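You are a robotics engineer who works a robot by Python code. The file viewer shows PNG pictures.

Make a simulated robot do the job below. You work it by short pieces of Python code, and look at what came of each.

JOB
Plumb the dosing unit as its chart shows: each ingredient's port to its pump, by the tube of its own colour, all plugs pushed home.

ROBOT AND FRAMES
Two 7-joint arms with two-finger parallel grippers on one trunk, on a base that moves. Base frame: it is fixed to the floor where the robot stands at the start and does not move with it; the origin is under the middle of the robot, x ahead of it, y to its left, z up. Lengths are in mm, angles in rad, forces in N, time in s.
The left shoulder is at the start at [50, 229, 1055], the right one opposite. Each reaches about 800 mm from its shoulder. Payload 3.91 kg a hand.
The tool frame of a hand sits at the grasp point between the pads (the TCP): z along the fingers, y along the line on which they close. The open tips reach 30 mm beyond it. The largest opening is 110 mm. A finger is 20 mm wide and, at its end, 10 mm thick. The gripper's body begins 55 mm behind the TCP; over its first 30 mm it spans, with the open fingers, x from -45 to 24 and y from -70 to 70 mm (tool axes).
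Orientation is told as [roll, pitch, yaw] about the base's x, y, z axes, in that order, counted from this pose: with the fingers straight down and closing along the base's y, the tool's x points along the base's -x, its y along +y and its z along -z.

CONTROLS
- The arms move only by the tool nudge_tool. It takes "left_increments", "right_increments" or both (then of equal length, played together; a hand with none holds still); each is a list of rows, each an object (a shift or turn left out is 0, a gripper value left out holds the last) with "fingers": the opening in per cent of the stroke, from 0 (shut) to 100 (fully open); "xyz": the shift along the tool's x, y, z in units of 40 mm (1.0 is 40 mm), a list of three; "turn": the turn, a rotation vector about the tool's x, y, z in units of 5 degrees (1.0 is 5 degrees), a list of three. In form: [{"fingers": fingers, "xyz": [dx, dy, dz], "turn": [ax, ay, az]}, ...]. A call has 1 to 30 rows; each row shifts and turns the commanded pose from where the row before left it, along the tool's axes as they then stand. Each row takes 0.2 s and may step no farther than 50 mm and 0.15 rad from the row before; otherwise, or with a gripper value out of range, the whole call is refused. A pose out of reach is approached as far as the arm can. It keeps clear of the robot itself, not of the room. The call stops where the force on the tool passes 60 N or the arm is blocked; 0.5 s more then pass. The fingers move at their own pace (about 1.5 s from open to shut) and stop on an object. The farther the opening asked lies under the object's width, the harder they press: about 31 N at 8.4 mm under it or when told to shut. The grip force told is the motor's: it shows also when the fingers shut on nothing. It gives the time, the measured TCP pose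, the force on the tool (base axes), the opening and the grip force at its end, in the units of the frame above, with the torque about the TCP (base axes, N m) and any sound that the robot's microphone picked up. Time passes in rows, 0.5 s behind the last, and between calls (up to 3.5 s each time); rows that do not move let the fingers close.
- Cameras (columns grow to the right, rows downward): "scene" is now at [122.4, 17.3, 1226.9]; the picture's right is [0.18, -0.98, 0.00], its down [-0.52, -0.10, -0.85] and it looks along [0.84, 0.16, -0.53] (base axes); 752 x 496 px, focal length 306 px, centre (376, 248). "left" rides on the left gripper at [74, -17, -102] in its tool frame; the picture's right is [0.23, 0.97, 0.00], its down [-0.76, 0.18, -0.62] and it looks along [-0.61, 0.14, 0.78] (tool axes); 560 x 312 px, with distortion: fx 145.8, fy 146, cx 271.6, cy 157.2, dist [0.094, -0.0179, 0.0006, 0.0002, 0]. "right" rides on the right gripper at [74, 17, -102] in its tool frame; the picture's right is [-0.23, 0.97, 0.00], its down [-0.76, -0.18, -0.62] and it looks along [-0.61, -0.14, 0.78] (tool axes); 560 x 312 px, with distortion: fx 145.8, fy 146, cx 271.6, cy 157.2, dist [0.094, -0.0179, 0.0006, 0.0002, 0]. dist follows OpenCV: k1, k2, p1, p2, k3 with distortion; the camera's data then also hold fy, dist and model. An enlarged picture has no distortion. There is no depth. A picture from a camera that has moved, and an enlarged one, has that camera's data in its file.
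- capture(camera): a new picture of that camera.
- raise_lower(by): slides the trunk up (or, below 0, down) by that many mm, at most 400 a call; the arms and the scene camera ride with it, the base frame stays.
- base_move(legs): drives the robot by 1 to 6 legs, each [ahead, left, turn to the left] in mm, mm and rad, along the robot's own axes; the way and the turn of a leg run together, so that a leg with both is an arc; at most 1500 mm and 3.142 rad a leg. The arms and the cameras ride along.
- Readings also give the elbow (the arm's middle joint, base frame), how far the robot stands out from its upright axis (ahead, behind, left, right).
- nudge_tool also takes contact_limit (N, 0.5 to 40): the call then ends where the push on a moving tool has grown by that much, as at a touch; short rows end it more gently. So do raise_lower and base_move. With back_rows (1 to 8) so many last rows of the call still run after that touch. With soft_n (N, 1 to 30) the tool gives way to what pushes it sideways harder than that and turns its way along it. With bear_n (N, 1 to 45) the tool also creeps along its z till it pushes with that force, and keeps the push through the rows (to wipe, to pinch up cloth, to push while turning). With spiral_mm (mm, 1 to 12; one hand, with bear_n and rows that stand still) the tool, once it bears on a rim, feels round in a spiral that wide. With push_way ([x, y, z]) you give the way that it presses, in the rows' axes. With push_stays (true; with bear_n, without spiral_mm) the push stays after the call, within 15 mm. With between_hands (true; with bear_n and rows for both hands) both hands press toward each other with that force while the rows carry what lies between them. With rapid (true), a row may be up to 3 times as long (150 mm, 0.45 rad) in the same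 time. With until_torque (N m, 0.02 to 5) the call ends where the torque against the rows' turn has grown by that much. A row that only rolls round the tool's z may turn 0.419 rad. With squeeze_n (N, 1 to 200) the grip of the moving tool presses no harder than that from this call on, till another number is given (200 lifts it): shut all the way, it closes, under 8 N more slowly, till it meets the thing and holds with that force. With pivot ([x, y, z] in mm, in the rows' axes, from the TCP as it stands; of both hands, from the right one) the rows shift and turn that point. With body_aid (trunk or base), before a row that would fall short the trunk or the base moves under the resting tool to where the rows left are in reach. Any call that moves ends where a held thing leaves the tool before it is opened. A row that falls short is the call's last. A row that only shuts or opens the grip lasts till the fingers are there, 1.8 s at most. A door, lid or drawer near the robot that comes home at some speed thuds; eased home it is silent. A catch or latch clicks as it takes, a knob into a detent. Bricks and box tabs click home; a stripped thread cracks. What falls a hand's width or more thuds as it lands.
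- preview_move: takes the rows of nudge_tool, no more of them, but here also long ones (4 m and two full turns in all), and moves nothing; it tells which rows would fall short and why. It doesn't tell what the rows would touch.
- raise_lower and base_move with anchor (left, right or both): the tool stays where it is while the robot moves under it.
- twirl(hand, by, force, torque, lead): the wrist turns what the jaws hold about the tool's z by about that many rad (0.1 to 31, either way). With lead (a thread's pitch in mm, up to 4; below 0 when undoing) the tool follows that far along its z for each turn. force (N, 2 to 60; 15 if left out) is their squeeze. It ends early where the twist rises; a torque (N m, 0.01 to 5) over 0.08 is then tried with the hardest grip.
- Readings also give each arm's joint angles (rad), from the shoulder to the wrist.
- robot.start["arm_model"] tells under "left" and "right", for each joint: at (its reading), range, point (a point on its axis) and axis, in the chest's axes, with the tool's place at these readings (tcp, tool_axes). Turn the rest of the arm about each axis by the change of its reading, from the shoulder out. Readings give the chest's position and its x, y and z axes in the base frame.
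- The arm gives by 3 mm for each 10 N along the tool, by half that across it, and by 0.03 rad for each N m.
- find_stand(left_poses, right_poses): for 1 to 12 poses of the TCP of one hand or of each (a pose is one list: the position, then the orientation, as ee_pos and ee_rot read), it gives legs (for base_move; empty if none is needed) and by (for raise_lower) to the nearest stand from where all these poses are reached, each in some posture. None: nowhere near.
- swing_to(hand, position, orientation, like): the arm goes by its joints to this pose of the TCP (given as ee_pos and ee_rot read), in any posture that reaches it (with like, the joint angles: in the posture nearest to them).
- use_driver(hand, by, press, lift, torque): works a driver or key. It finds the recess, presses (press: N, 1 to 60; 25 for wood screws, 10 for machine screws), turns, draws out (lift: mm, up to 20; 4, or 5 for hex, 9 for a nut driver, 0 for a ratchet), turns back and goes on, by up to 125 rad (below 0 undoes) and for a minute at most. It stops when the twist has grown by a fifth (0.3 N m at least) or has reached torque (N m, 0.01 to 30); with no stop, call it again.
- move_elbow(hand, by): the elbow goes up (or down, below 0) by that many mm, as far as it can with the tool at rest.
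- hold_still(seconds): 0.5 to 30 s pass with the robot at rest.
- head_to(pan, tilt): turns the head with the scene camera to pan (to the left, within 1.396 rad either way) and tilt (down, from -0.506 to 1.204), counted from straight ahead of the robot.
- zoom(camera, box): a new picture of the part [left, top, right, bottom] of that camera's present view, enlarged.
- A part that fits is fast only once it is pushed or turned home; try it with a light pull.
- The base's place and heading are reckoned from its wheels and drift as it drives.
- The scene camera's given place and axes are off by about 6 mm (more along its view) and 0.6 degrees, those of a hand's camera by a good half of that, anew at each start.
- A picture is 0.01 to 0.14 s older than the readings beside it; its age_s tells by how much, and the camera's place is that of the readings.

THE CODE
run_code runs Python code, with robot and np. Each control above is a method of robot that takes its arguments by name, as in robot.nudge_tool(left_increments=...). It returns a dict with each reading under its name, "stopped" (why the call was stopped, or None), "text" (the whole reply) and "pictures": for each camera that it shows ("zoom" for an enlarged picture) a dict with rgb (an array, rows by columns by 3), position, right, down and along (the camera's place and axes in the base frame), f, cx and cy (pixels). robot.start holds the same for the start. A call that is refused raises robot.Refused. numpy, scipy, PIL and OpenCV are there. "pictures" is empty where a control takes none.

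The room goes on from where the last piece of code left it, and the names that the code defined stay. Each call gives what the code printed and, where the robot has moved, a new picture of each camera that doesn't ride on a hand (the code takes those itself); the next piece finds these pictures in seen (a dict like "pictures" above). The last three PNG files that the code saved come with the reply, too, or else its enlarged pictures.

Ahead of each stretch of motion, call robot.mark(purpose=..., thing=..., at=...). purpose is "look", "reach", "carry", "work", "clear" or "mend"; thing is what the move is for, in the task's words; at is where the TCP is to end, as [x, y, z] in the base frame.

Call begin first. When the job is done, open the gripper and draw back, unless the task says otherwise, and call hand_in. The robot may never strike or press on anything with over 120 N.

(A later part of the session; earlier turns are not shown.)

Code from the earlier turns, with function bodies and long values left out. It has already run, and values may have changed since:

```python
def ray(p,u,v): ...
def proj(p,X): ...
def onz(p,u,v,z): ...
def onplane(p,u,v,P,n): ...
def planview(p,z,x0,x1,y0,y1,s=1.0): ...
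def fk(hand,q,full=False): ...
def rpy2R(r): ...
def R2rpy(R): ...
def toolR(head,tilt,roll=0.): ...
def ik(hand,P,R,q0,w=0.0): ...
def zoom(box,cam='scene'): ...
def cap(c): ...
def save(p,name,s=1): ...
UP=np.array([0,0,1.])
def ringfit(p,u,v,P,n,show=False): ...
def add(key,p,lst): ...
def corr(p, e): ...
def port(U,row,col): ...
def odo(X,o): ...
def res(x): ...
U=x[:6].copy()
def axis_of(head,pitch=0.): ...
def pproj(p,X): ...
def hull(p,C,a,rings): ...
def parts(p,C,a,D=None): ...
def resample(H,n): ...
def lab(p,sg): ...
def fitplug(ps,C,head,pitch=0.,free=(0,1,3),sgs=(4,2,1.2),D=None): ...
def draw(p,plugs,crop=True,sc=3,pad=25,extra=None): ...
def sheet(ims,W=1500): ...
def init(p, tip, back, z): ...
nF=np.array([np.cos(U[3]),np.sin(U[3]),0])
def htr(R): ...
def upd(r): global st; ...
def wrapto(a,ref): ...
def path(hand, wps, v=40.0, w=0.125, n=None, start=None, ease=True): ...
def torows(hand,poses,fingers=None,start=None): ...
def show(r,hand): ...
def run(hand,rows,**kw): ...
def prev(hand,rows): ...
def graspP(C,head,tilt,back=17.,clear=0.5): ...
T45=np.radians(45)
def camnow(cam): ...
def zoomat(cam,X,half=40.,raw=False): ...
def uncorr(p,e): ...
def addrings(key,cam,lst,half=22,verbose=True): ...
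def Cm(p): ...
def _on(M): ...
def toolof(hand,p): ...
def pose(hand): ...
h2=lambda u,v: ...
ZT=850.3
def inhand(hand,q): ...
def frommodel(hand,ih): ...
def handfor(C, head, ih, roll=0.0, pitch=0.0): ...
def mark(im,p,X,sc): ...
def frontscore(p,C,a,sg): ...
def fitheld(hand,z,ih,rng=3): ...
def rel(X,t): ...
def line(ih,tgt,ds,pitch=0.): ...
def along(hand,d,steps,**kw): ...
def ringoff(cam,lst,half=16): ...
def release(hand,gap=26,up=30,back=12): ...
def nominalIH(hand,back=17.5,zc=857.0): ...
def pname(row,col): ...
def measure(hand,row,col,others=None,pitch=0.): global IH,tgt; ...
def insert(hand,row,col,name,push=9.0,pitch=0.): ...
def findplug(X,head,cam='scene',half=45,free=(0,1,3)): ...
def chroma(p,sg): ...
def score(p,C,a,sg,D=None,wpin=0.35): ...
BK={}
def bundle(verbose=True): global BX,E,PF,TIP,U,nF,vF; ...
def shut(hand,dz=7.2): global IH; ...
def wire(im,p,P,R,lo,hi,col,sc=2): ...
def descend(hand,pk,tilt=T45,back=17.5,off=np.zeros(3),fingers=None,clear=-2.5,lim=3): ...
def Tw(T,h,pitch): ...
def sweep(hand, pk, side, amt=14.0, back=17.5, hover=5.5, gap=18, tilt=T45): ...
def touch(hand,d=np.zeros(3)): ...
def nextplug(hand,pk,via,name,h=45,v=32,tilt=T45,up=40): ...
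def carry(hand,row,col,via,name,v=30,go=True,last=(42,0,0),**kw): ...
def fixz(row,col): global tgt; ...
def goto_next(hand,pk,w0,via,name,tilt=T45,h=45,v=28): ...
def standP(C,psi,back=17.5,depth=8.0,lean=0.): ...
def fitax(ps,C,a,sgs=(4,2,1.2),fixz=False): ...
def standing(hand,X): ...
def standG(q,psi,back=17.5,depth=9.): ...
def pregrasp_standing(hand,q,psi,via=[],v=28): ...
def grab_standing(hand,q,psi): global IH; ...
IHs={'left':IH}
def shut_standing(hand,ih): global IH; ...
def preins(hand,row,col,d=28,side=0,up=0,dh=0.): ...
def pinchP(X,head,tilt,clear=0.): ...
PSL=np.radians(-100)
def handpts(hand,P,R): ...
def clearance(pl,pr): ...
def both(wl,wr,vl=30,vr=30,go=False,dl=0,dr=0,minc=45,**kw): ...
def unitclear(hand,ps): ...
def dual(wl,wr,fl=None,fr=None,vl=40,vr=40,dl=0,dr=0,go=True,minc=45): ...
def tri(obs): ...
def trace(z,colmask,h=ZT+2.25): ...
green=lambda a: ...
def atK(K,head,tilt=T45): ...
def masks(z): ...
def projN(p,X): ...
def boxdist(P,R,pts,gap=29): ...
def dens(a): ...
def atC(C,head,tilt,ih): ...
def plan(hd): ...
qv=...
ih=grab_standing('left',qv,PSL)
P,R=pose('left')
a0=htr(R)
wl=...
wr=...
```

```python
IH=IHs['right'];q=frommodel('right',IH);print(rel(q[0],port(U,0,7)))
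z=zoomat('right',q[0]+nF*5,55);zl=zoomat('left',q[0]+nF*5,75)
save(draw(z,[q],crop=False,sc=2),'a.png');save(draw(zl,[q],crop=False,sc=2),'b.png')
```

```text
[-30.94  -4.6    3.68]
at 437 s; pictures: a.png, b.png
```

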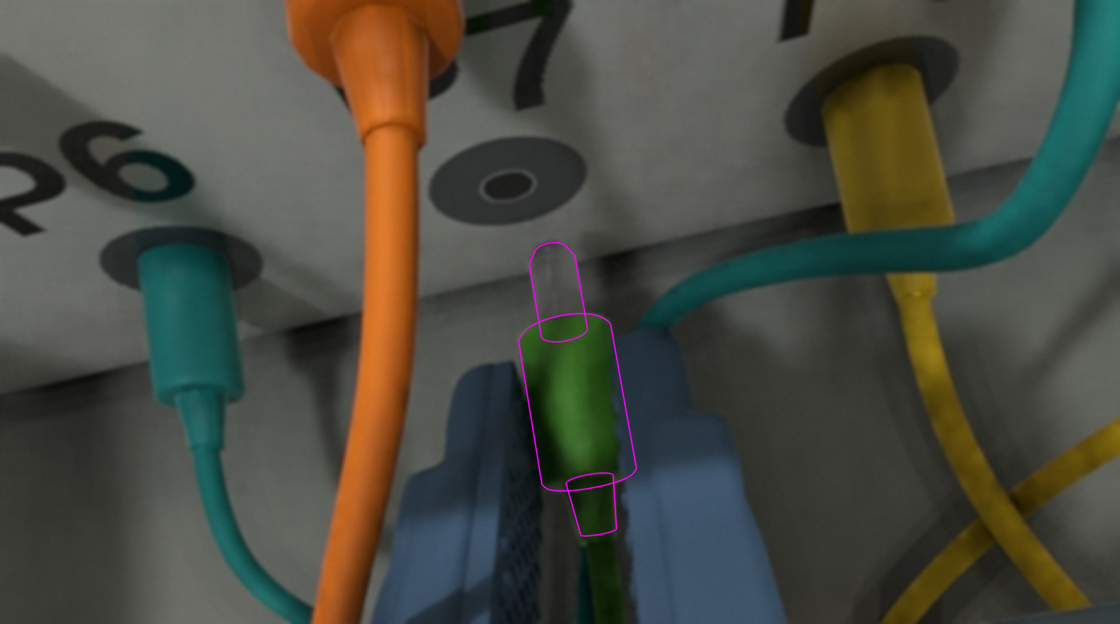

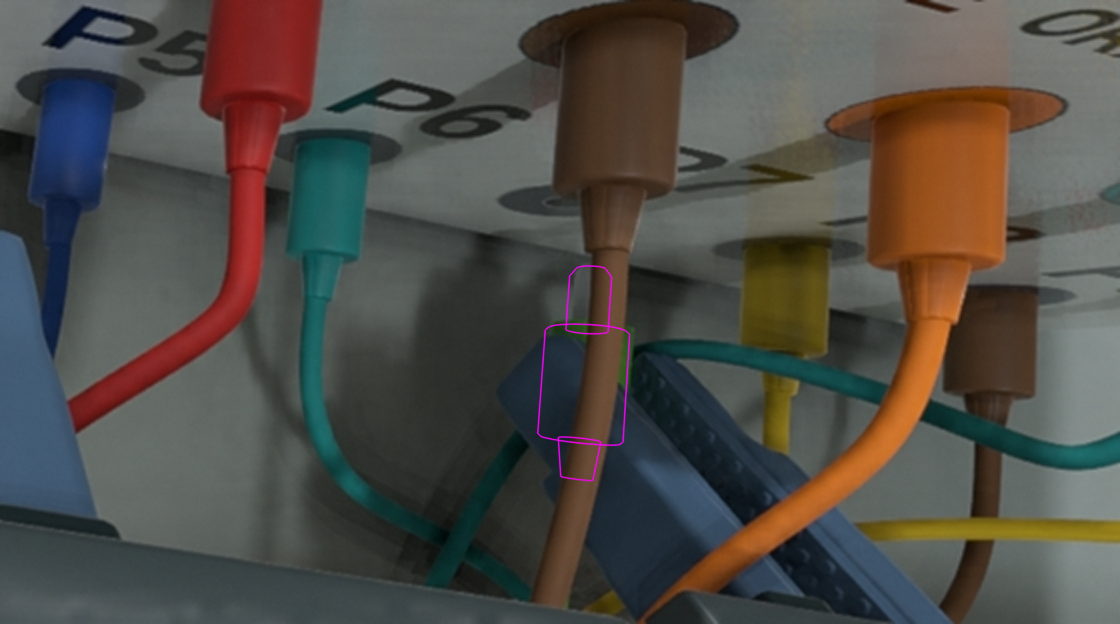

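```python
w=[preins('right',0,7,33,4,34)]
robot.mark(purpose='mend',thing='teal tube caught at the fingertip',at=[float(t) for t in w[-1][0]])
r=run('right',torows('right',path('right',w,v=9)))
q=frommodel('right',IH);print(rel(q[0],port(U,0,7)))
z=zoomat('right',q[0]+nF*5,55);zl=zoomat('left',q[0]-UP*10,85)
save(draw(z,[q],crop=False,sc=2),'a.png');save(draw(zl,[q],crop=False,sc=2),'b.png')
```

```text
stopped: None | t 438.4 right [711.7877 215.1911 943.5466] htr [-0.075  0.798  0.002] F [1.1, -1.2, -0.7] gap 14.7 grip 31.1
   q [1.461, 0.705, -1.801, 2.201, -2.628, 1.424, 1.695] elbow [532.6, -67.0, 1138.9] chest [256.7, 365.2, 1169.7]
   > right joints allow a turn about the tool's z of: [1.745, -5.236]
[-30.96   4.26  31.81]
at 438 s; pictures: scene, a.png, b.png
```

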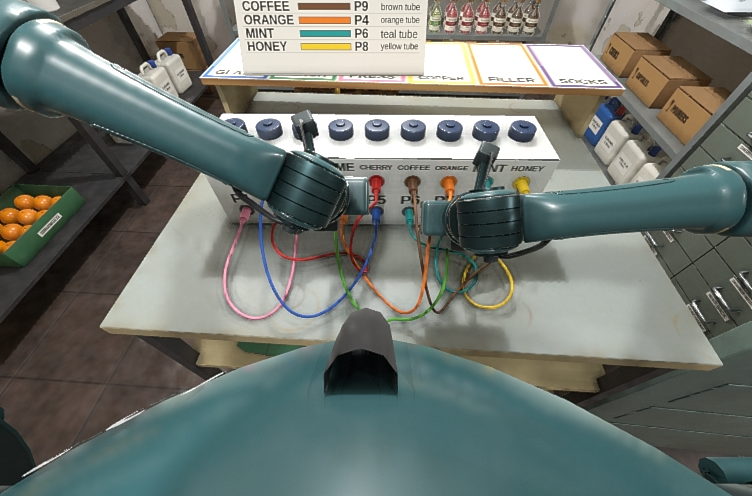

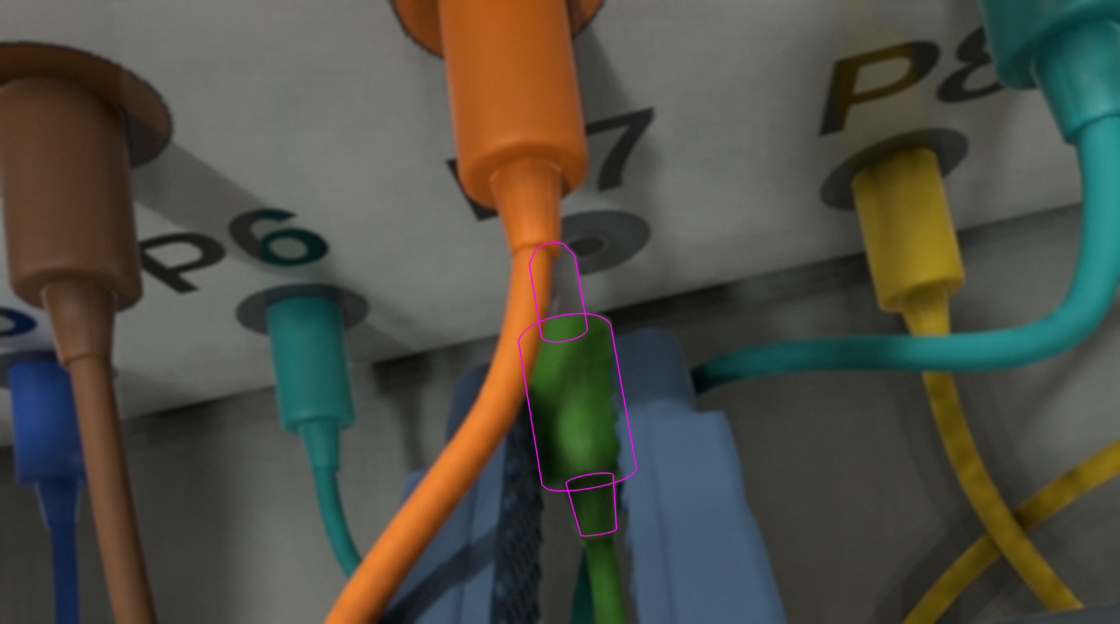

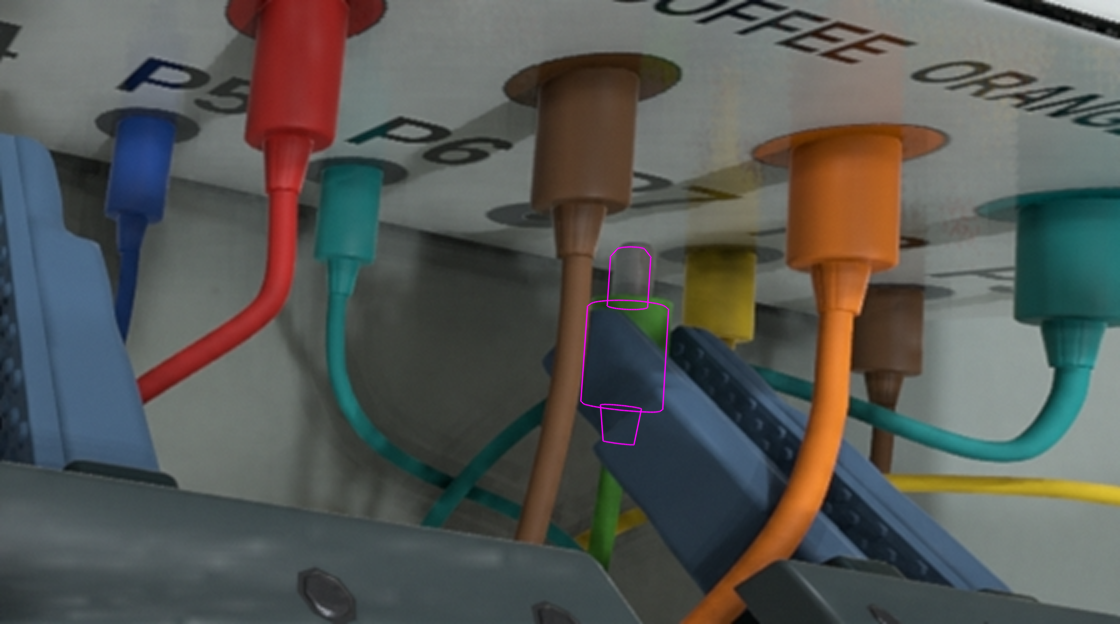

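```python
cl_=np.array([(1075,370),(1040,440),(990,452),(920,432),(850,406),(760,376),(700,366),(640,370),(590,385),(545,408),(490,455),(432,522)])/2
cr_=np.array([(1105,130),(1100,250),(1050,335),(950,352),(850,355),(750,365),(700,378)])/2
cld=dens(cl_)
def gapd(o1,d1,o2,d2):
    n=np.cross(d1,d2);return abs((o2-o1)@n)/np.linalg.norm(n)
for uv in cr_:
    o1,d1=ray(z,*uv);ds=[gapd(o1,d1,*ray(zl,*k)) for k in cld];i=int(np.argmin(ds))
    X_=tri([(z,*uv),(zl,*cld[i])]);print(uv*2,cld[i]*2,round(ds[i],1),rel(X_,port(U,0,7)))
```

```text
[1105.  130.] [1070.  380.] 1.0 [-38.42 -63.93  72.48]
[1100.  250.] [1045.  430.] 0.1 [-50.36 -61.9   69.54]
[1050.  335.] [665.7143 368.2857] 0.0 [ -27.29 -105.25  -49.41]
[950. 352.] [665.7143 368.2857] 0.5 [-33.38 -73.25 -22.59]
[850. 355.] [920. 432.] 0.0 [-55.47 -33.37  66.19]
[750. 365.] [997.1429 450.2857] 0.0 [-60.06 -19.39  85.98]
[700. 378.] [930.     434.8571] 0.0 [-58.27 -14.56  79.19]
at 438 s; pictures: none, as the robot has not moved
```

```python
w=[preins('right',0,7,24,3,31),preins('right',0,7,22,1,14),preins('right',0,7,22,0,0)]
robot.mark(purpose='carry',thing='green tube plug to P7',at=[float(t) for t in w[-1][0]])
r=run('right',torows('right',path('right',w,v=6)),contact_limit=8)
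IH=IHs['right'];measure('right',0,7,others=[]);IHs['right']=IH
q=frommodel('right',IH);save(draw(zoomat('right',q[0]+nF*5,55),[q],crop=False,sc=2),'b.png')
```

```text
stopped: None | t 440.6 right [720.2637 211.2772 913.4261] htr [-0.068  0.8   -0.003] F [-1.1, -1.2, 2.8] gap 14.7 grip 31.2
   q [1.401, 0.702, -1.843, 2.138, -2.714, 1.36, 1.705] elbow [528.8, -63.0, 1125.7] chest [256.4, 364.8, 1172.3]
   > right joints allow a turn about the tool's z of: [1.571, -5.236]
  ring (0, 7) [ 0.    1.52 -1.1 ]
in-hand shift [0.11 0.11] port shift [-0.5   1.41 -0.15] front rel port [-21.55  -0.4    1.93] yaw,pitch 0.004 0.002
at 441 s; pictures: scene, a.png, b.png
```

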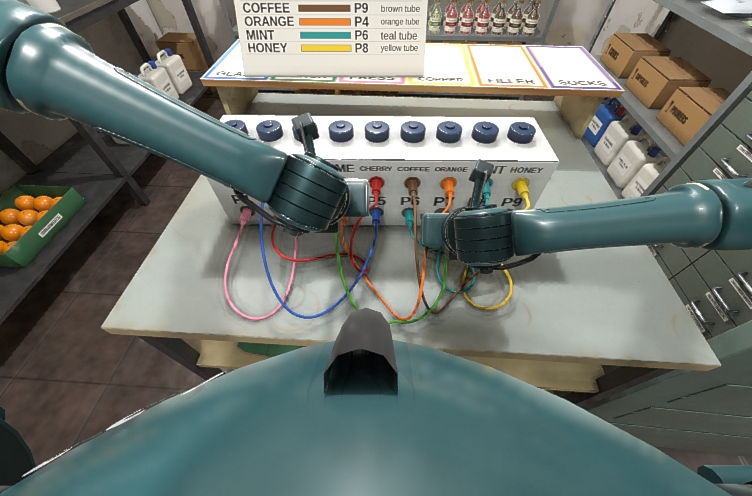

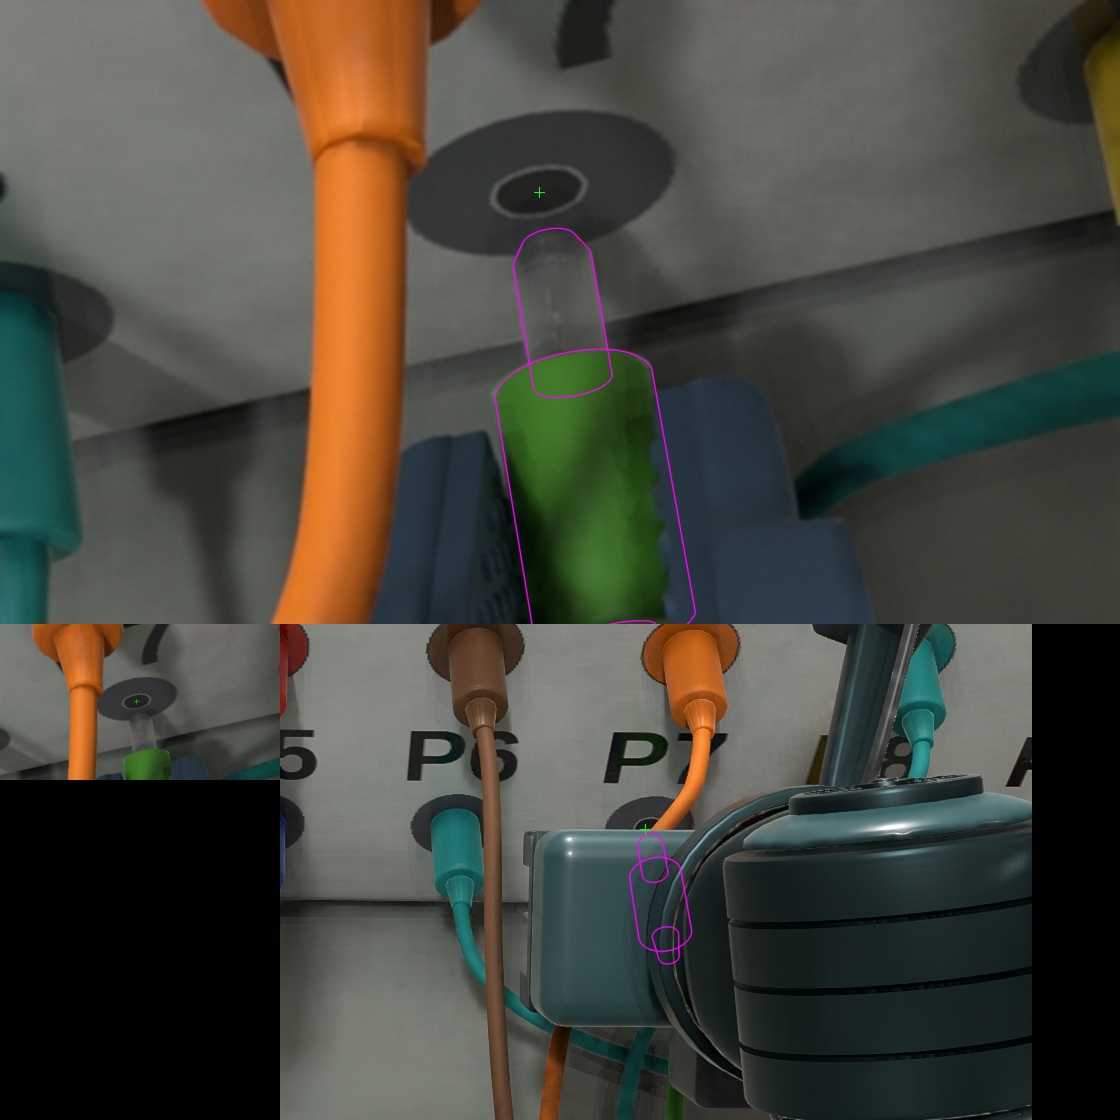

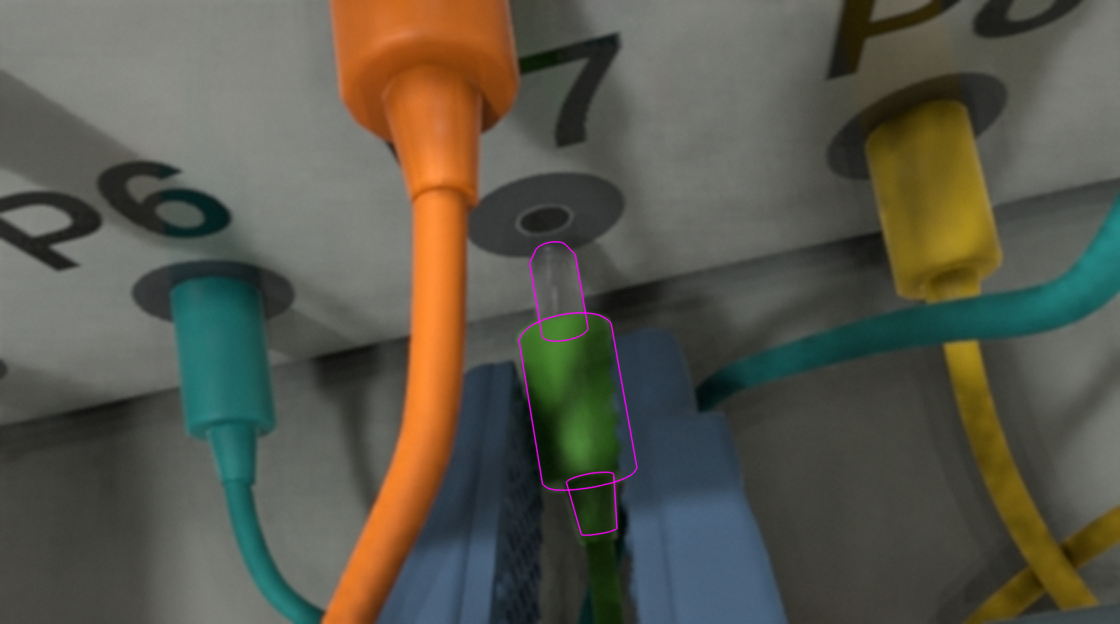

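```python
fixz(0,7);ok=insert('right',0,7,'green');print(ok)
save(zoomat('right',port(U,0,7),45),'a.png',2);save(zoomat('left',port(U,0,7),60),'b.png',2)
```

```text
stopped: stopped in row 6 (right hand): the force on the tool changed by as much as was asked; the commanded pose now lies on the row's line, as far along as the tool got | t 442.7 right [731.4065 210.2646 909.9713] htr [-0.071  0.799 -0.004] F [-2.4, -1.2, 2.5] gap 14.7 grip 30.8
   q [1.395, 0.693, -1.833, 2.094, -2.707, 1.332, 1.686] elbow [532.1, -63.3, 1127.6] chest [256.3, 364.9, 1172.3]
   > right joints allow a turn about the tool's z of: [1.571, -5.236]
  front rel port [-10.4   -0.73  -1.68]
stopped: None | t 444.0 right [742.2723 210.4536 912.3119] htr [-0.073  0.788 -0.006] F [-17.7, -2.0, 5.9] gap 14.7 grip 31.5
   q [1.4, 0.681, -1.82, 2.047, -2.676, 1.306, 1.655] elbow [536.0, -58.9, 1126.3] chest [253.9, 365.2, 1172.7]
   > right joints allow a turn about the tool's z of: [1.745, -5.236]
   > heard: snap
  front rel port [0.2  0.13 0.3 ] push -17.5
stopped: None | t 445.1 right [740.8138 209.3355 911.4375] htr [-0.068  0.801  0.003] F [4.6, 1.4, -0.5] gap 14.7 grip 30.8
   q [1.391, 0.693, -1.819, 2.063, -2.702, 1.304, 1.665] elbow [527.5, -62.4, 1124.6] chest [256.9, 365.3, 1171.7]
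   > right joints allow a turn about the tool's z of: [1.745, -5.236]
  front rel port [-0.9  -0.73 -0.13] pull 4.5
True
at 445 s; pictures: scene, a.png, b.png
```

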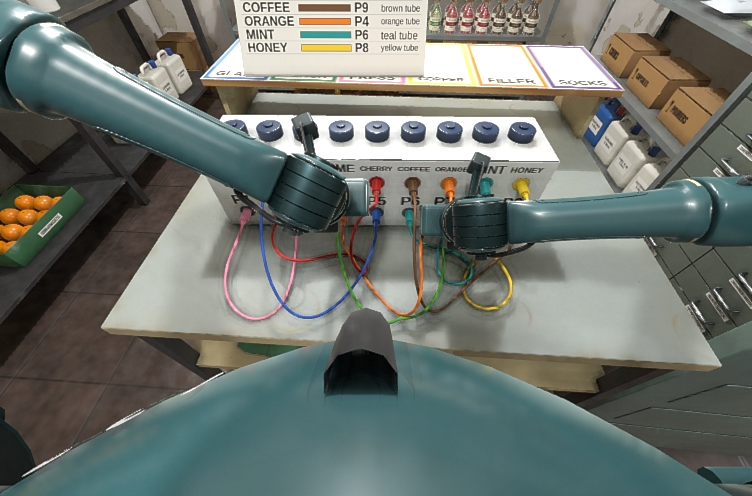

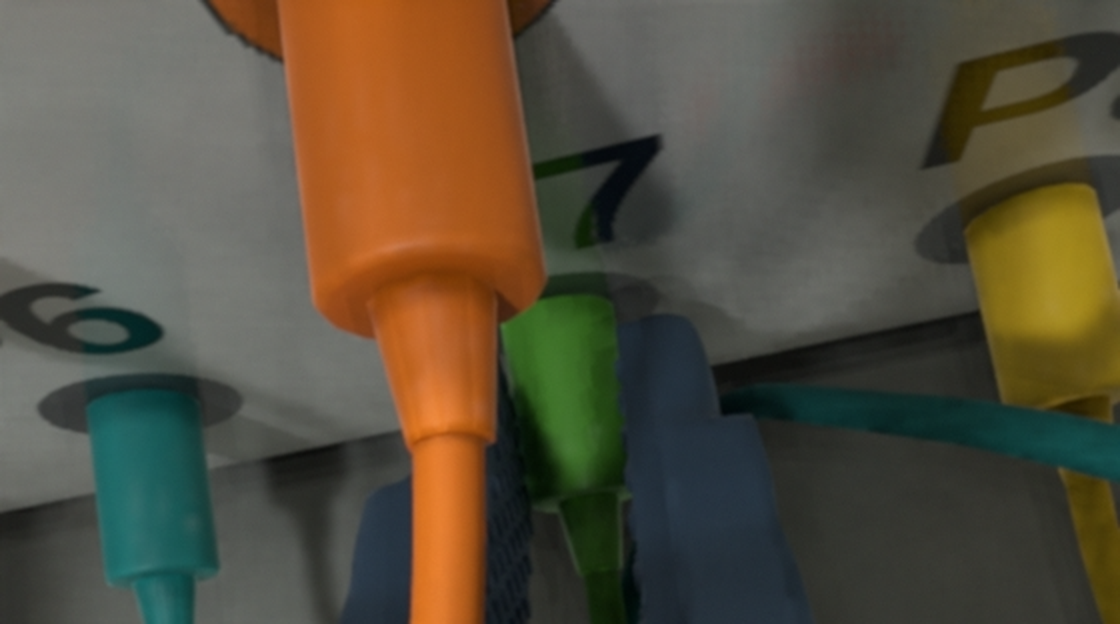

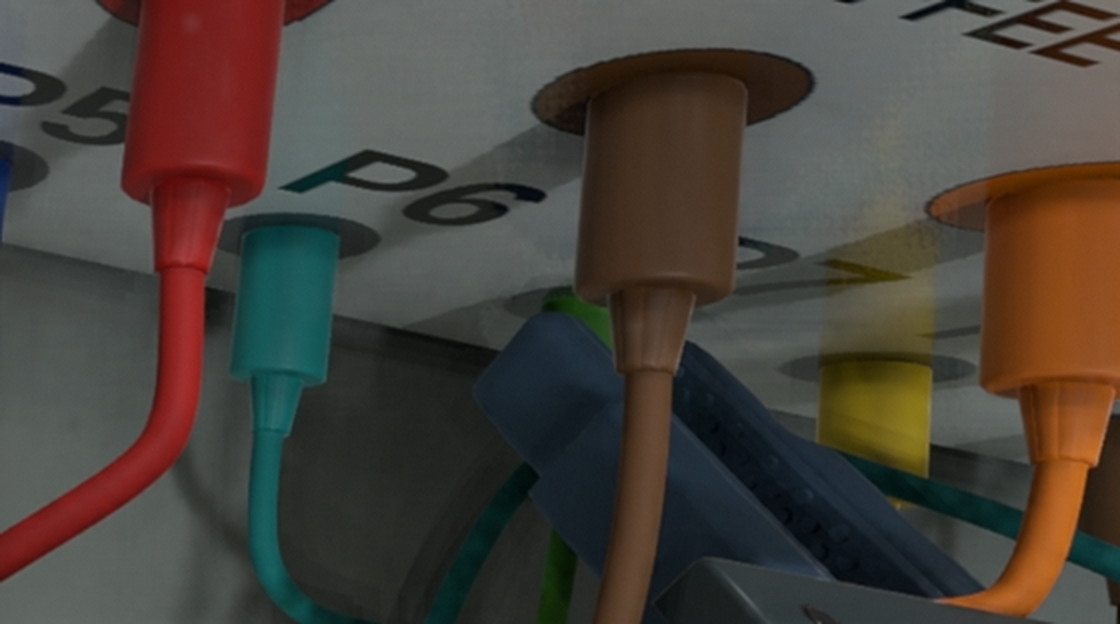

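```python
P,R=pose('right');robot.mark(purpose='clear',thing='green plug seated in P7',at=[float(t) for t in P])
r=run('right',[dict(fingers=23)])
IH=IHs['left'];measure('left',1,4,others=[(1,1)]);IHs['left']=IH
```

```text
stopped: None | t 446.1 right [741.902  208.2858 911.7467] htr [-0.069  0.801 -0.002] F [-1.8, -2.6, 2.7] gap 25.7 grip 0.1
   q [1.393, 0.693, -1.819, 2.063, -2.698, 1.307, 1.66] elbow [527.5, -62.4, 1124.6] chest [256.8, 364.9, 1173.1]
   > right joints allow a turn about the tool's z of: [1.745, -5.236]
  ring (1, 4) [-0.    0.28  1.55]
  ring (1, 1) [-0.   -0.31  0.87]
in-hand shift [-0.08  0.06] port shift [0.4  0.15 0.52] front rel port [-33.51   0.9   -0.25] yaw,pitch 0.006 0.004
at 446 s; pictures: scene, a.png
```

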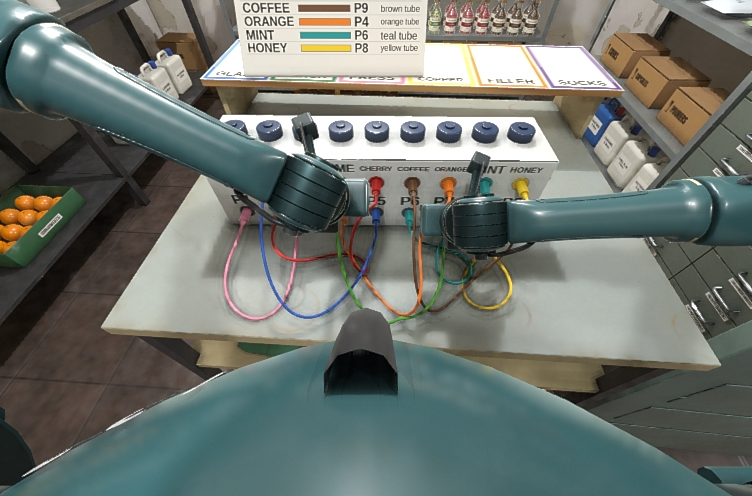

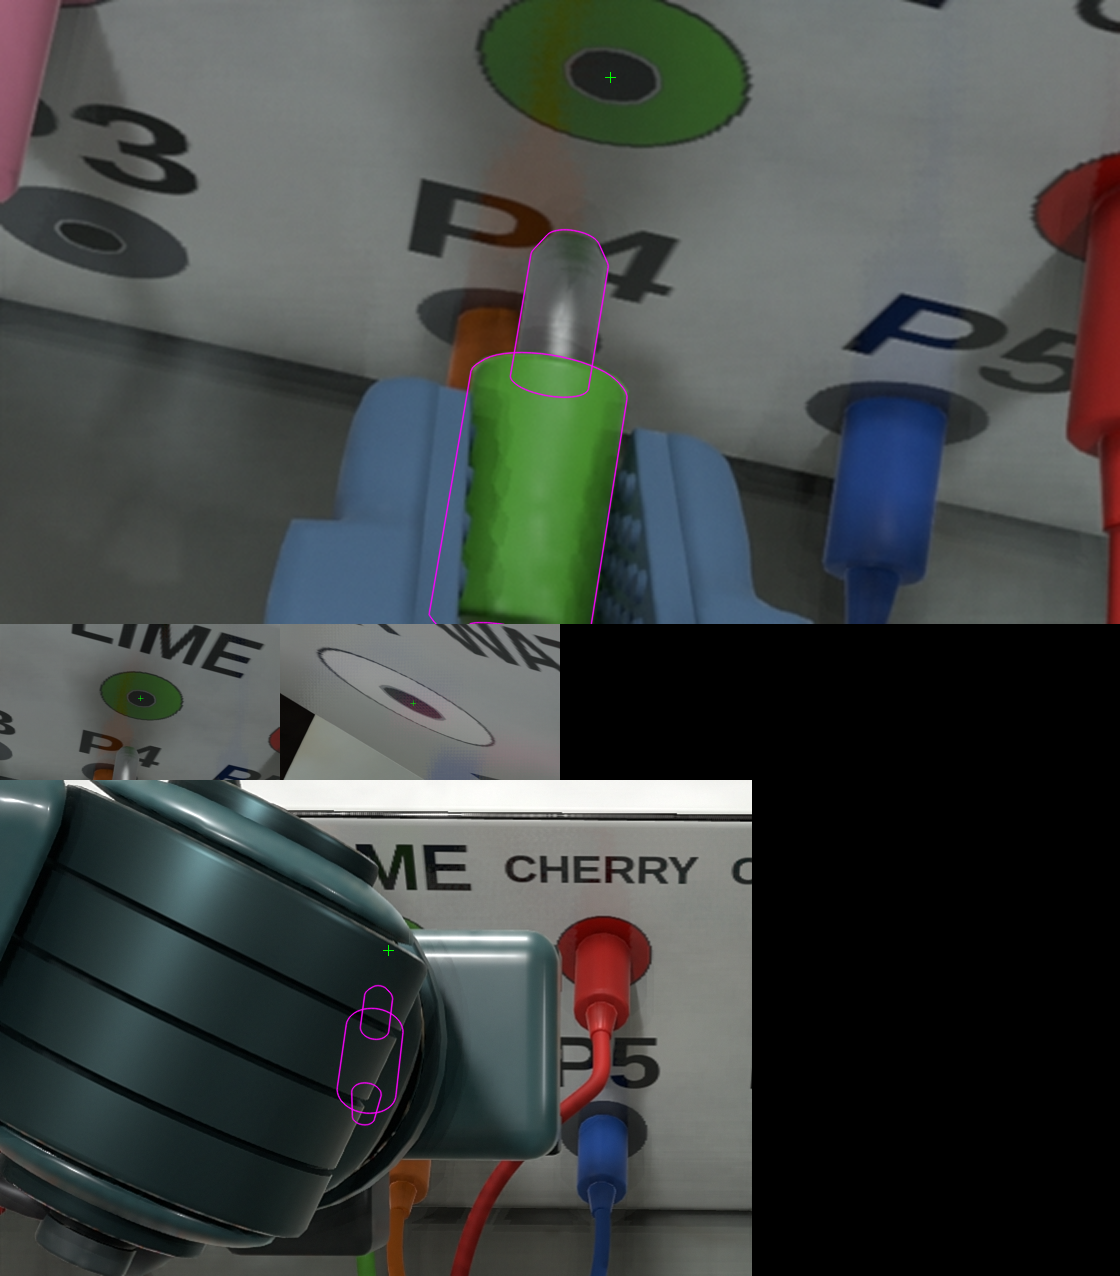

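```python
fixz(1,4);ok=insert('left',1,4,'green');print(ok)
save(zoomat('left',port(U,1,4),45),'a.png',2)
print(BK)
```

```text
stopped: None | t 448.2 left [749.9581 398.3292 984.1428] htr [-0.075  0.785  0.   ] F [-3.0, 0.3, 1.6] gap 14.6 grip 30.7
   q [1.941, 0.353, -2.149, 2.042, -2.307, 1.168, 1.944] elbow [601.7, 667.1, 1271.5] chest [256.3, 364.9, 1173.1]
   > left joints allow a turn about the tool's z of: [5.236, -1.92]
  front rel port [-7.63  0.46  0.63]
stopped: None | t 449.6 left [757.9233 396.8479 984.8348] htr [-0.078  0.776  0.003] F [-19.7, 6.0, 4.6] gap 14.6 grip 30.3
   q [1.948, 0.342, -2.159, 2.0, -2.279, 1.133, 1.916] elbow [602.7, 664.7, 1273.6] chest [253.8, 364.9, 1173.4]
   > left joints allow a turn about the tool's z of: [5.236, -1.92]
   > heard: snap
  front rel port [ 0.25 -0.47  1.04] push -20.1
stopped: None | t 450.6 left [757.4331 397.697  983.9785] htr [-0.075  0.79  -0.002] F [4.6, -1.0, 1.5] gap 14.6 grip 31.5
   q [1.944, 0.349, -2.157, 2.018, -2.306, 1.148, 1.936] elbow [606.3, 665.9, 1273.0] chest [256.2, 365.2, 1172.7]
   > left joints allow a turn about the tool's z of: [5.236, -1.92]
  front rel port [-0.04  0.33  0.62] pull 4.7
True
{'green_far': (array([1021.4882,  473.489 ,  857.    ]), np.float64(-1.6305492659182967), np.float64(0.0)), 'green_near': (array([982.165 , 475.6225, 857.    ]), np.float64(-1.6172193035132356), np.float64(0.0)), 'white_far': (array([1007.4377,  136.3221,  857.    ]), np.float64(1.2873150245043685), np.float64(0.0)), 'white_near': (array([969.8705, 147.2845, 857.    ]), np.float64(1.288757068194501), np.float64(0.0)), 'blue_out': (array([961.0356, 709.3606, 857.    ]), np.float64(-0.23099768863148268), np.float64(0.0)), 'blue_in': (array([951.2428, 670.3147, 857.    ]), np.float64(-0.26598996481592624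), np.float64(0.0))}
at 451 s; pictures: scene, a.png
```

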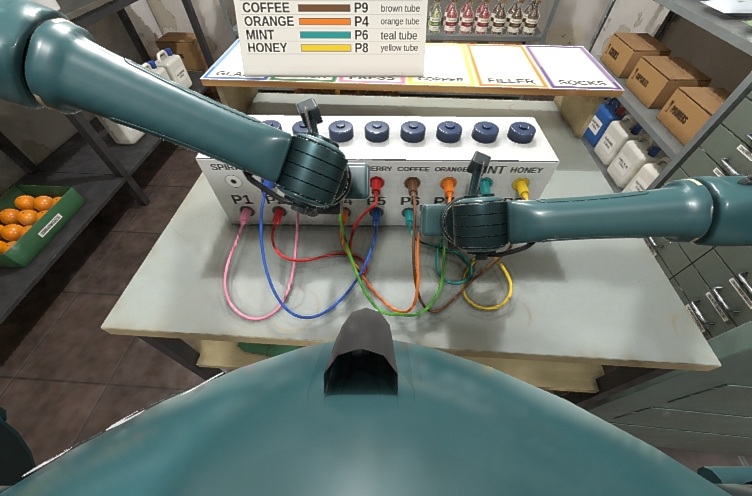

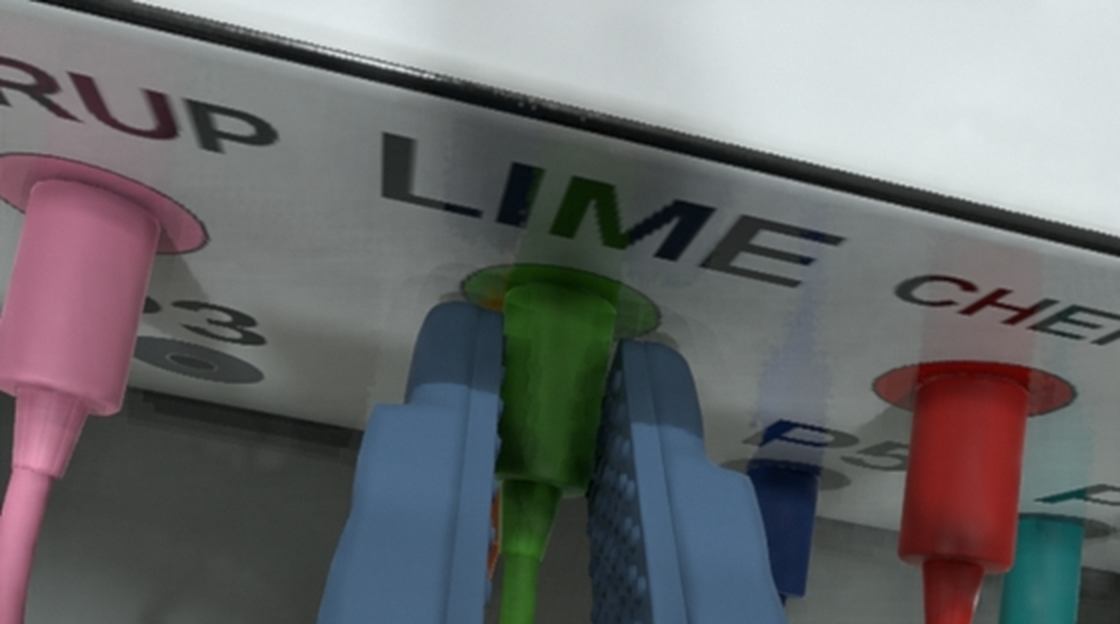

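```python
AP=np.array([940,-85.,ZT+2.25]);hg=-0.2
GP=pinchP(AP,hg,T45)
PL,RL=pose('left');PR,RR=pose('right');aL,aR=htr(RL),htr(RR)
wl=[(PL-nF*18+UP*32,aL),((690,560,1070),(0.25,0.45)),((670,740,1060),(0.8,-0.15)),((680,820,1010),(1.396,-0.782))]
wr=[(PR-nF*42+UP*38,aR),((672,150,1030),(-0.08,T45)),((730,10,1075),(-0.12,T45)),(GP+[-75,0,110],(-0.16,T45)),(GP+[-8,0,45],(hg,T45))]
dual(wl,wr,go=False)
def pv(hand,ws): print(hand,robot.preview_move(**{hand+'_increments':torows(hand,[(w[0],toolR(*w[1])) for w in ws])})['text'][:500])
pv('right',wr+[(GP,(hg,T45)),atK((935,-60,1000),-0.15),atK((900,-50,1140),0),atK((700,-20,1200),0.5),atK((660,300,1230),1.0),atK((652,660,1200),1.3),atK((652,660,1104),1.3)])
for psi in (75,90,100):
    w=standP(np.array([645,630,866.]),np.radians(psi))
    pv('right',wr[:2]+[(np.array([640,400,1080.]),(-0.5,0.1)),(w[0]+[0,-100,100],w[1]),w])
w=standP(np.array([660,690,866.]),PSL);pv('left',wl+[w])
```

```text
clearance 66 unit L [3, 23, 42, 58, 71, 83, 91, 99, 106, 115, 127, 139, 147, 152, 158, 167, 176, 186, 194, 197, 197, 197] R [10, 37, 51, 60, 63, 58, 49, 41, 35, 41, 53, 56, 45, 40, 32, 28, 27, 26, 26, 26, 26, 26]
22 every row is in reach
Traceback (most recent call last):
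  File "code153", line 8, in <module>
    pv('right',wr+[(GP,(hg,T45)),atK((935,-60,1000),-0.15),atK((900,-50,1140),0),atK((700,-20,1200),0.5),atK((660,300,1230),1.0),atK((652,660,1200),1.3),atK((652,660,1104),1.3)])
    ~~^^^^^^^^^^^^^^^^^^^^^^^^^^^^^^^^^^^^^^^^^^^^^^^^^^^^^^^^^^^^^^^^^^^^^^^^^^^^^^^^^^^^^^^^^^^^^^^^^^^^^^^^^^^^^^^^^^^^^^^^^^^^^^^^^^^^^^^^^^^^^^^^^^^^^^^^^^^^^^^^^^^^^^^^^^^^
  File "code153", line 7, in pv
    def pv(hand,ws): print(hand,robot.preview_move(**{hand+'_increments':torows(hand,[(w[0],toolR(*w[1])) for w in ws])})['text'][:500])
                                                                         ~~~~~~^^^^^^^^^^^^^^^^^^^^^^^^^^^^^^^^^^^^^^^^
  File "code13", line 41, in torows
    row=dict(xyz=[float(t) for t in R.T@(P1-P)/40],turn=[float(t) for t in np.degrees(Rot.from_matrix(R.T@R1).as_rotvec())/5])
                                         ~~^~
TypeError: unsupported operand type(s) for -: 'tuple' and 'tuple'
at 451 s; pictures: scene
```

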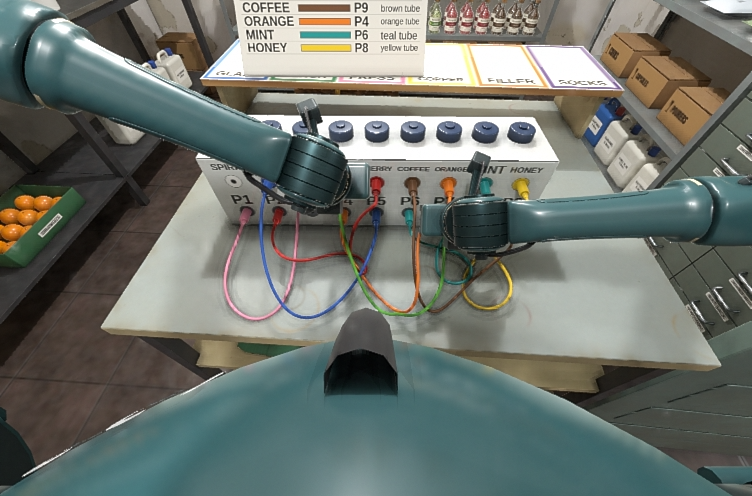

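```python
def pv(hand,ws): print(hand,robot.preview_move(**{hand+'_increments':torows(hand,[(np.array(w[0],float),toolR(*w[1])) for w in ws])})['text'][:600])
pv('right',wr+[(GP,(hg,T45)),atK((935,-60,1000),-0.15),atK((900,-50,1140),0),atK((700,-20,1200),0.5),atK((660,300,1230),1.0),atK((652,660,1200),1.3),atK((652,660,1104),1.3)])
for psi in (75,90,100):
    w=standP(np.array([645,630,866.]),np.radians(psi))
    pv('right',wr[:2]+[(np.array([640,400,1080.]),(-0.5,0.1)),(w[0]+[0,-100,100],w[1]),w])
w=standP(np.array([660,690,866.]),PSL);pv('left',wl+[w])
```

```text
right right hand would fall short: row 11, 12 (row 11: the arm would meet the other arm; short by 169.0 mm and 0.14 rad; no clear posture reaches the last pose from here; it does with the base -71.0 mm ahead and 71.0 to the left and the trunk moved by -150.0; with body_aid the robot looks for a place from which the rows are in reach)
right right hand would fall short: row 3, 4, 5 (row 3: the arm would meet the other arm; short by 99.0 mm and 0.297 rad; another posture of the arm reaches the last pose; with body_aid the robot looks for a place from which the rows are in reach)
right right hand would fall short: row 3, 4, 5 (row 3: the arm would meet the other arm; short by 99.0 mm and 0.297 rad; the last pose is in reach with the trunk moved by 50.0 mm; with body_aid the robot looks for a place from which the rows are in reach)
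right right hand would fall short: row 3, 4, 5 (row 3: the arm would meet the other arm; short by 99.0 mm and 0.297 rad; the last pose is in reach with the trunk moved by 50.0 mm; with body_aid the robot looks for a place from which the rows are in reach)
left every row is in reach
at 451 s; pictures: scene
```

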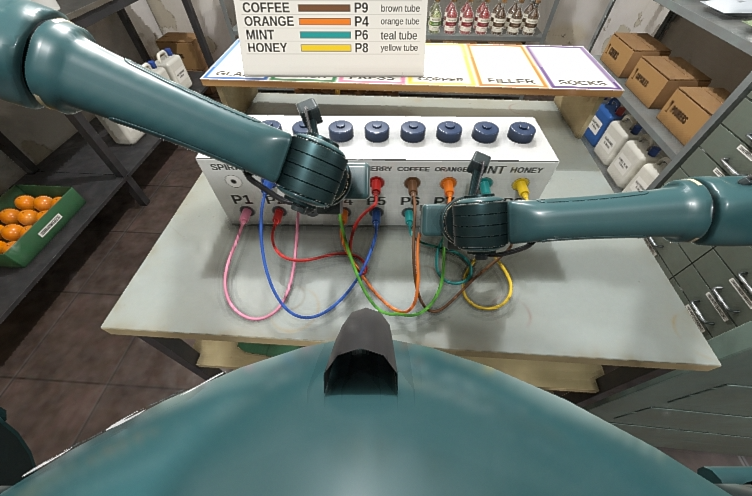

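```python
def pv2(L_,R_):
    n=max(len(L_),len(R_));L_=L_+[L_[-1]]*(n-len(L_));R_=R_+[R_[-1]]*(n-len(R_))
    f=lambda hand,ws:torows(hand,[(np.array(w[0],float),toolR(*w[1])) for w in ws])
    print(robot.preview_move(left_increments=f('left',L_),right_increments=f('right',R_))['text'][:600])
pv2(wl,wr+[(GP,(hg,T45)),atK((935,-60,1000),-0.15),atK((900,-50,1140),0),atK((700,-20,1200),0.5),atK((660,300,1230),1.0),atK((652,660,1200),1.3),atK((652,660,1104),1.3)])
for psi in (75,90,100):
  for XY in ((645,630),(640,560)):
    w=standP(np.array([*XY,866.]),np.radians(psi));print(psi,XY)
    pv2(wl,wr[:2]+[wr[1],wr[1],(np.array([640,400,1080.]),(-0.5,0.1)),(w[0]+[0,-100,100],w[1]),w])
```

```text
every row is in reach
75 (645, 630)
every row is in reach
75 (640, 560)
every row is in reach
90 (645, 630)
every row is in reach
90 (640, 560)
every row is in reach
100 (645, 630)
every row is in reach
100 (640, 560)
every row is in reach
at 451 s; pictures: scene
```

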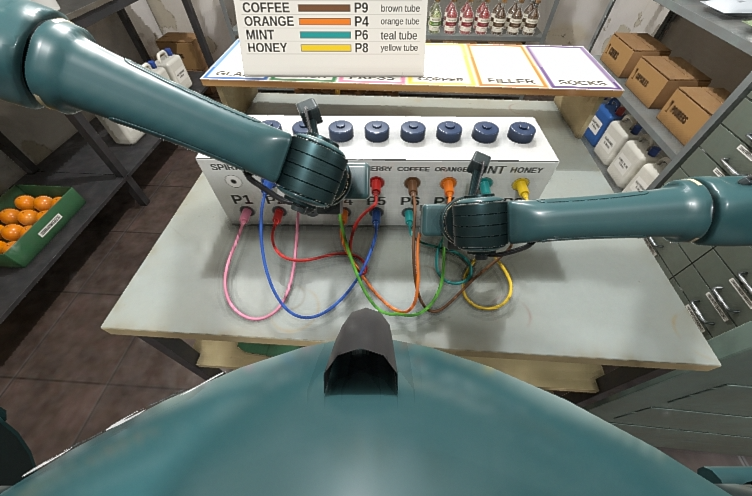

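```python
robot.mark(purpose='clear',thing='green plug seated in LIME',at=[float(t) for t in wl[0][0]])
r=run('left',[dict(fingers=26)])
robot.mark(purpose='reach',thing='white tube behind the unit',at=[float(t) for t in GP])
r=dual(wl,wr,fr={8:18},vr=34)
z=zoomat('right',AP,55);save(sheet([mark(z['rgb'].copy(),z,AP,1),cap('right')['rgb']]),'a.png')
save(zoom([190,130,570,340]),'s.png',1.5)
```

```text
stopped: None | t 451.6 left [757.1745 397.7106 984.0827] htr [-0.075  0.79  -0.002] F [-0.5, 0.6, -0.3] gap 28.8 grip 0.1
   q [1.944, 0.347, -2.157, 2.018, -2.304, 1.148, 1.936] elbow [606.3, 665.9, 1273.0] chest [255.9, 365.3, 1172.7]
   > left joints allow a turn about the tool's z of: [5.236, -1.92]
clearance 67 unit L [3, 23, 42, 58, 71, 83, 91, 99, 106, 115, 127, 139, 147, 152, 158, 167, 176, 186, 194, 197, 197, 197] R [9, 33, 48, 57, 62, 61, 55, 48, 40, 35, 40, 50, 61, 49, 43, 37, 31, 28, 26, 26, 26, 26]
22 every row is in reach
stopped: None | t 456.4 left [ 677.7947  821.1921 1008.875 ] htr [ 1.395 -0.785  0.008] F [0.5, 0.2, 0.0] gap 28.8 grip 0.1
   q [1.969, 1.358, -2.192, 1.185, -0.672, 1.676, 1.21] elbow [414.9, 886.1, 1193.0] chest [256.9, 365.2, 1174.4]
   > left joints allow a turn about the tool's z of: [4.189, -1.745]
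   > right joints allow a turn about the tool's z of: [2.443, -4.014]
stopped: None | t 456.4 right [914.5967 -81.5129 918.5765] htr [-0.204  0.779  0.008] F [0.0, -0.5, -0.2] gap 19.4 grip 0.0
   q [1.41, 0.85, -1.707, 1.108, -2.053, 0.618, 0.728] elbow [500.0, -97.7, 1139.2] chest [256.9, 365.2, 1174.4]
   > left joints allow a turn about the tool's z of: [4.189, -1.745]
   > right joints allow a turn about the tool's z of: [2.443, -4.014]
at 456 s; pictures: scene, a.png, s.png
```

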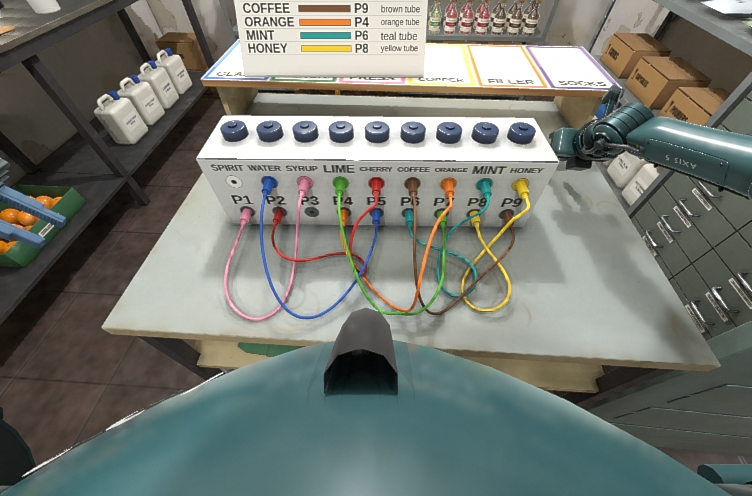

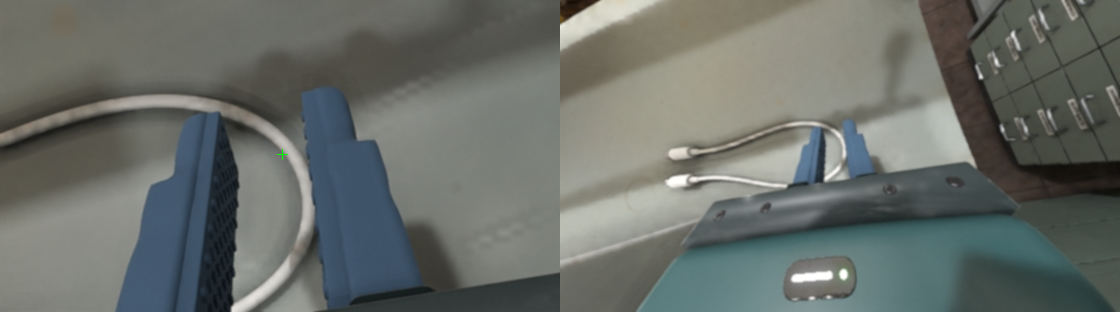

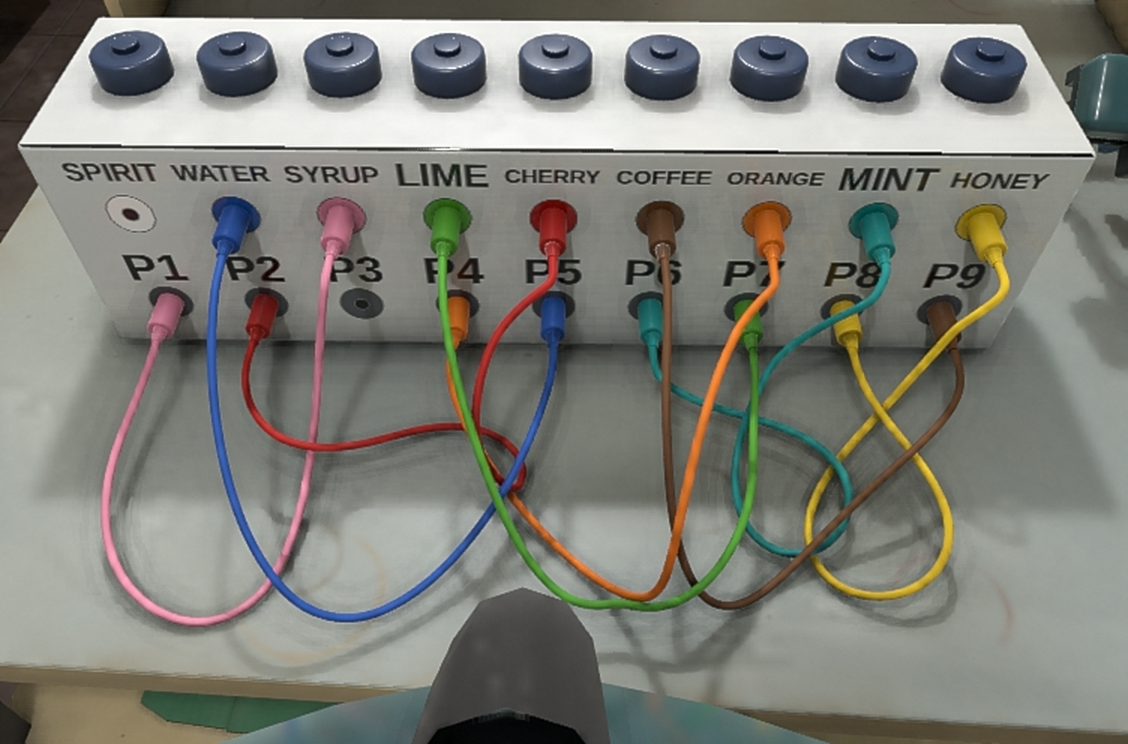

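```python
white=lambda a:(a[...,0]>150)&(a[...,0]>a[...,1]+2)&(a[...,2]>135)
pts=trace(z,white)
for x in range(890,975,5):
    m=pts[(abs(pts[:,0]-x)<1.5)&(pts[:,1]<-50)]
    if len(m): print(x,m[:,1].mean().round(1),(m[:,1].max()-m[:,1].min()).round(1),len(m))
for uv in [(240,306),(270,285),(295,258),(306,228),(306,200),(298,165),(280,138),(250,120),(215,106)]: print(uv,onz(z,*uv,ZT+2.25).round(1))
```

```text
895 -55.4 7.2 4
900 -64.0 10.9 31
905 -73.4 2.8 10
910 -80.0 2.0 7
915 -84.1 4.0 24
920 -86.7 2.9 18
925 -87.8 2.3 19
930 -88.4 2.3 17
935 -89.1 2.8 24
940 -88.1 3.8 11
945 -86.3 4.0 30
950 -84.2 3.9 27
965 -67.8 1.1 4
970 -63.2 6.9 24
(240, 306) [896.7 -52.5 852.6]
(270, 285) [899.6 -64.8 852.6]
(295, 258) [905.  -76.1 852.6]
(306, 228) [913.  -83.4 852.6]
(306, 200) [922.  -86.9 852.6]
(298, 165) [934.3 -88.9 852.6]
(280, 138) [945.6 -86.6 852.6]
(250, 120) [955.9 -79.3 852.6]
(215, 106) [965.8 -69.5 852.6]
at 456 s; pictures: none, as the robot has not moved
```

```python
AP=np.array([930.5,-88.2,ZT+2.25])
kz=descend('right',(AP,-0.16),back=0.0)
z=zoomat('right',AP,30);save(mark(z['rgb'].copy(),z,AP,1),'a.png',2)
```

```text
stopped: None | t 458.9 right [917.4559 -84.6859 877.1554] htr [-0.156  0.788  0.002] F [-0.4, 0.6, -0.8] gap 19.4 grip 0.0
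   q [1.325, 0.81, -1.705, 1.009, -2.016, 0.499, 0.639] elbow [502.4, -89.4, 1114.0] chest [256.9, 365.0, 1174.4]
   > right joints allow a turn about the tool's z of: [2.618, -4.014]
  corner [931.5 -86.8 848.9] plug front rel corner (along, side) -0.8 1.5
at 459 s; pictures: scene, a.png
```

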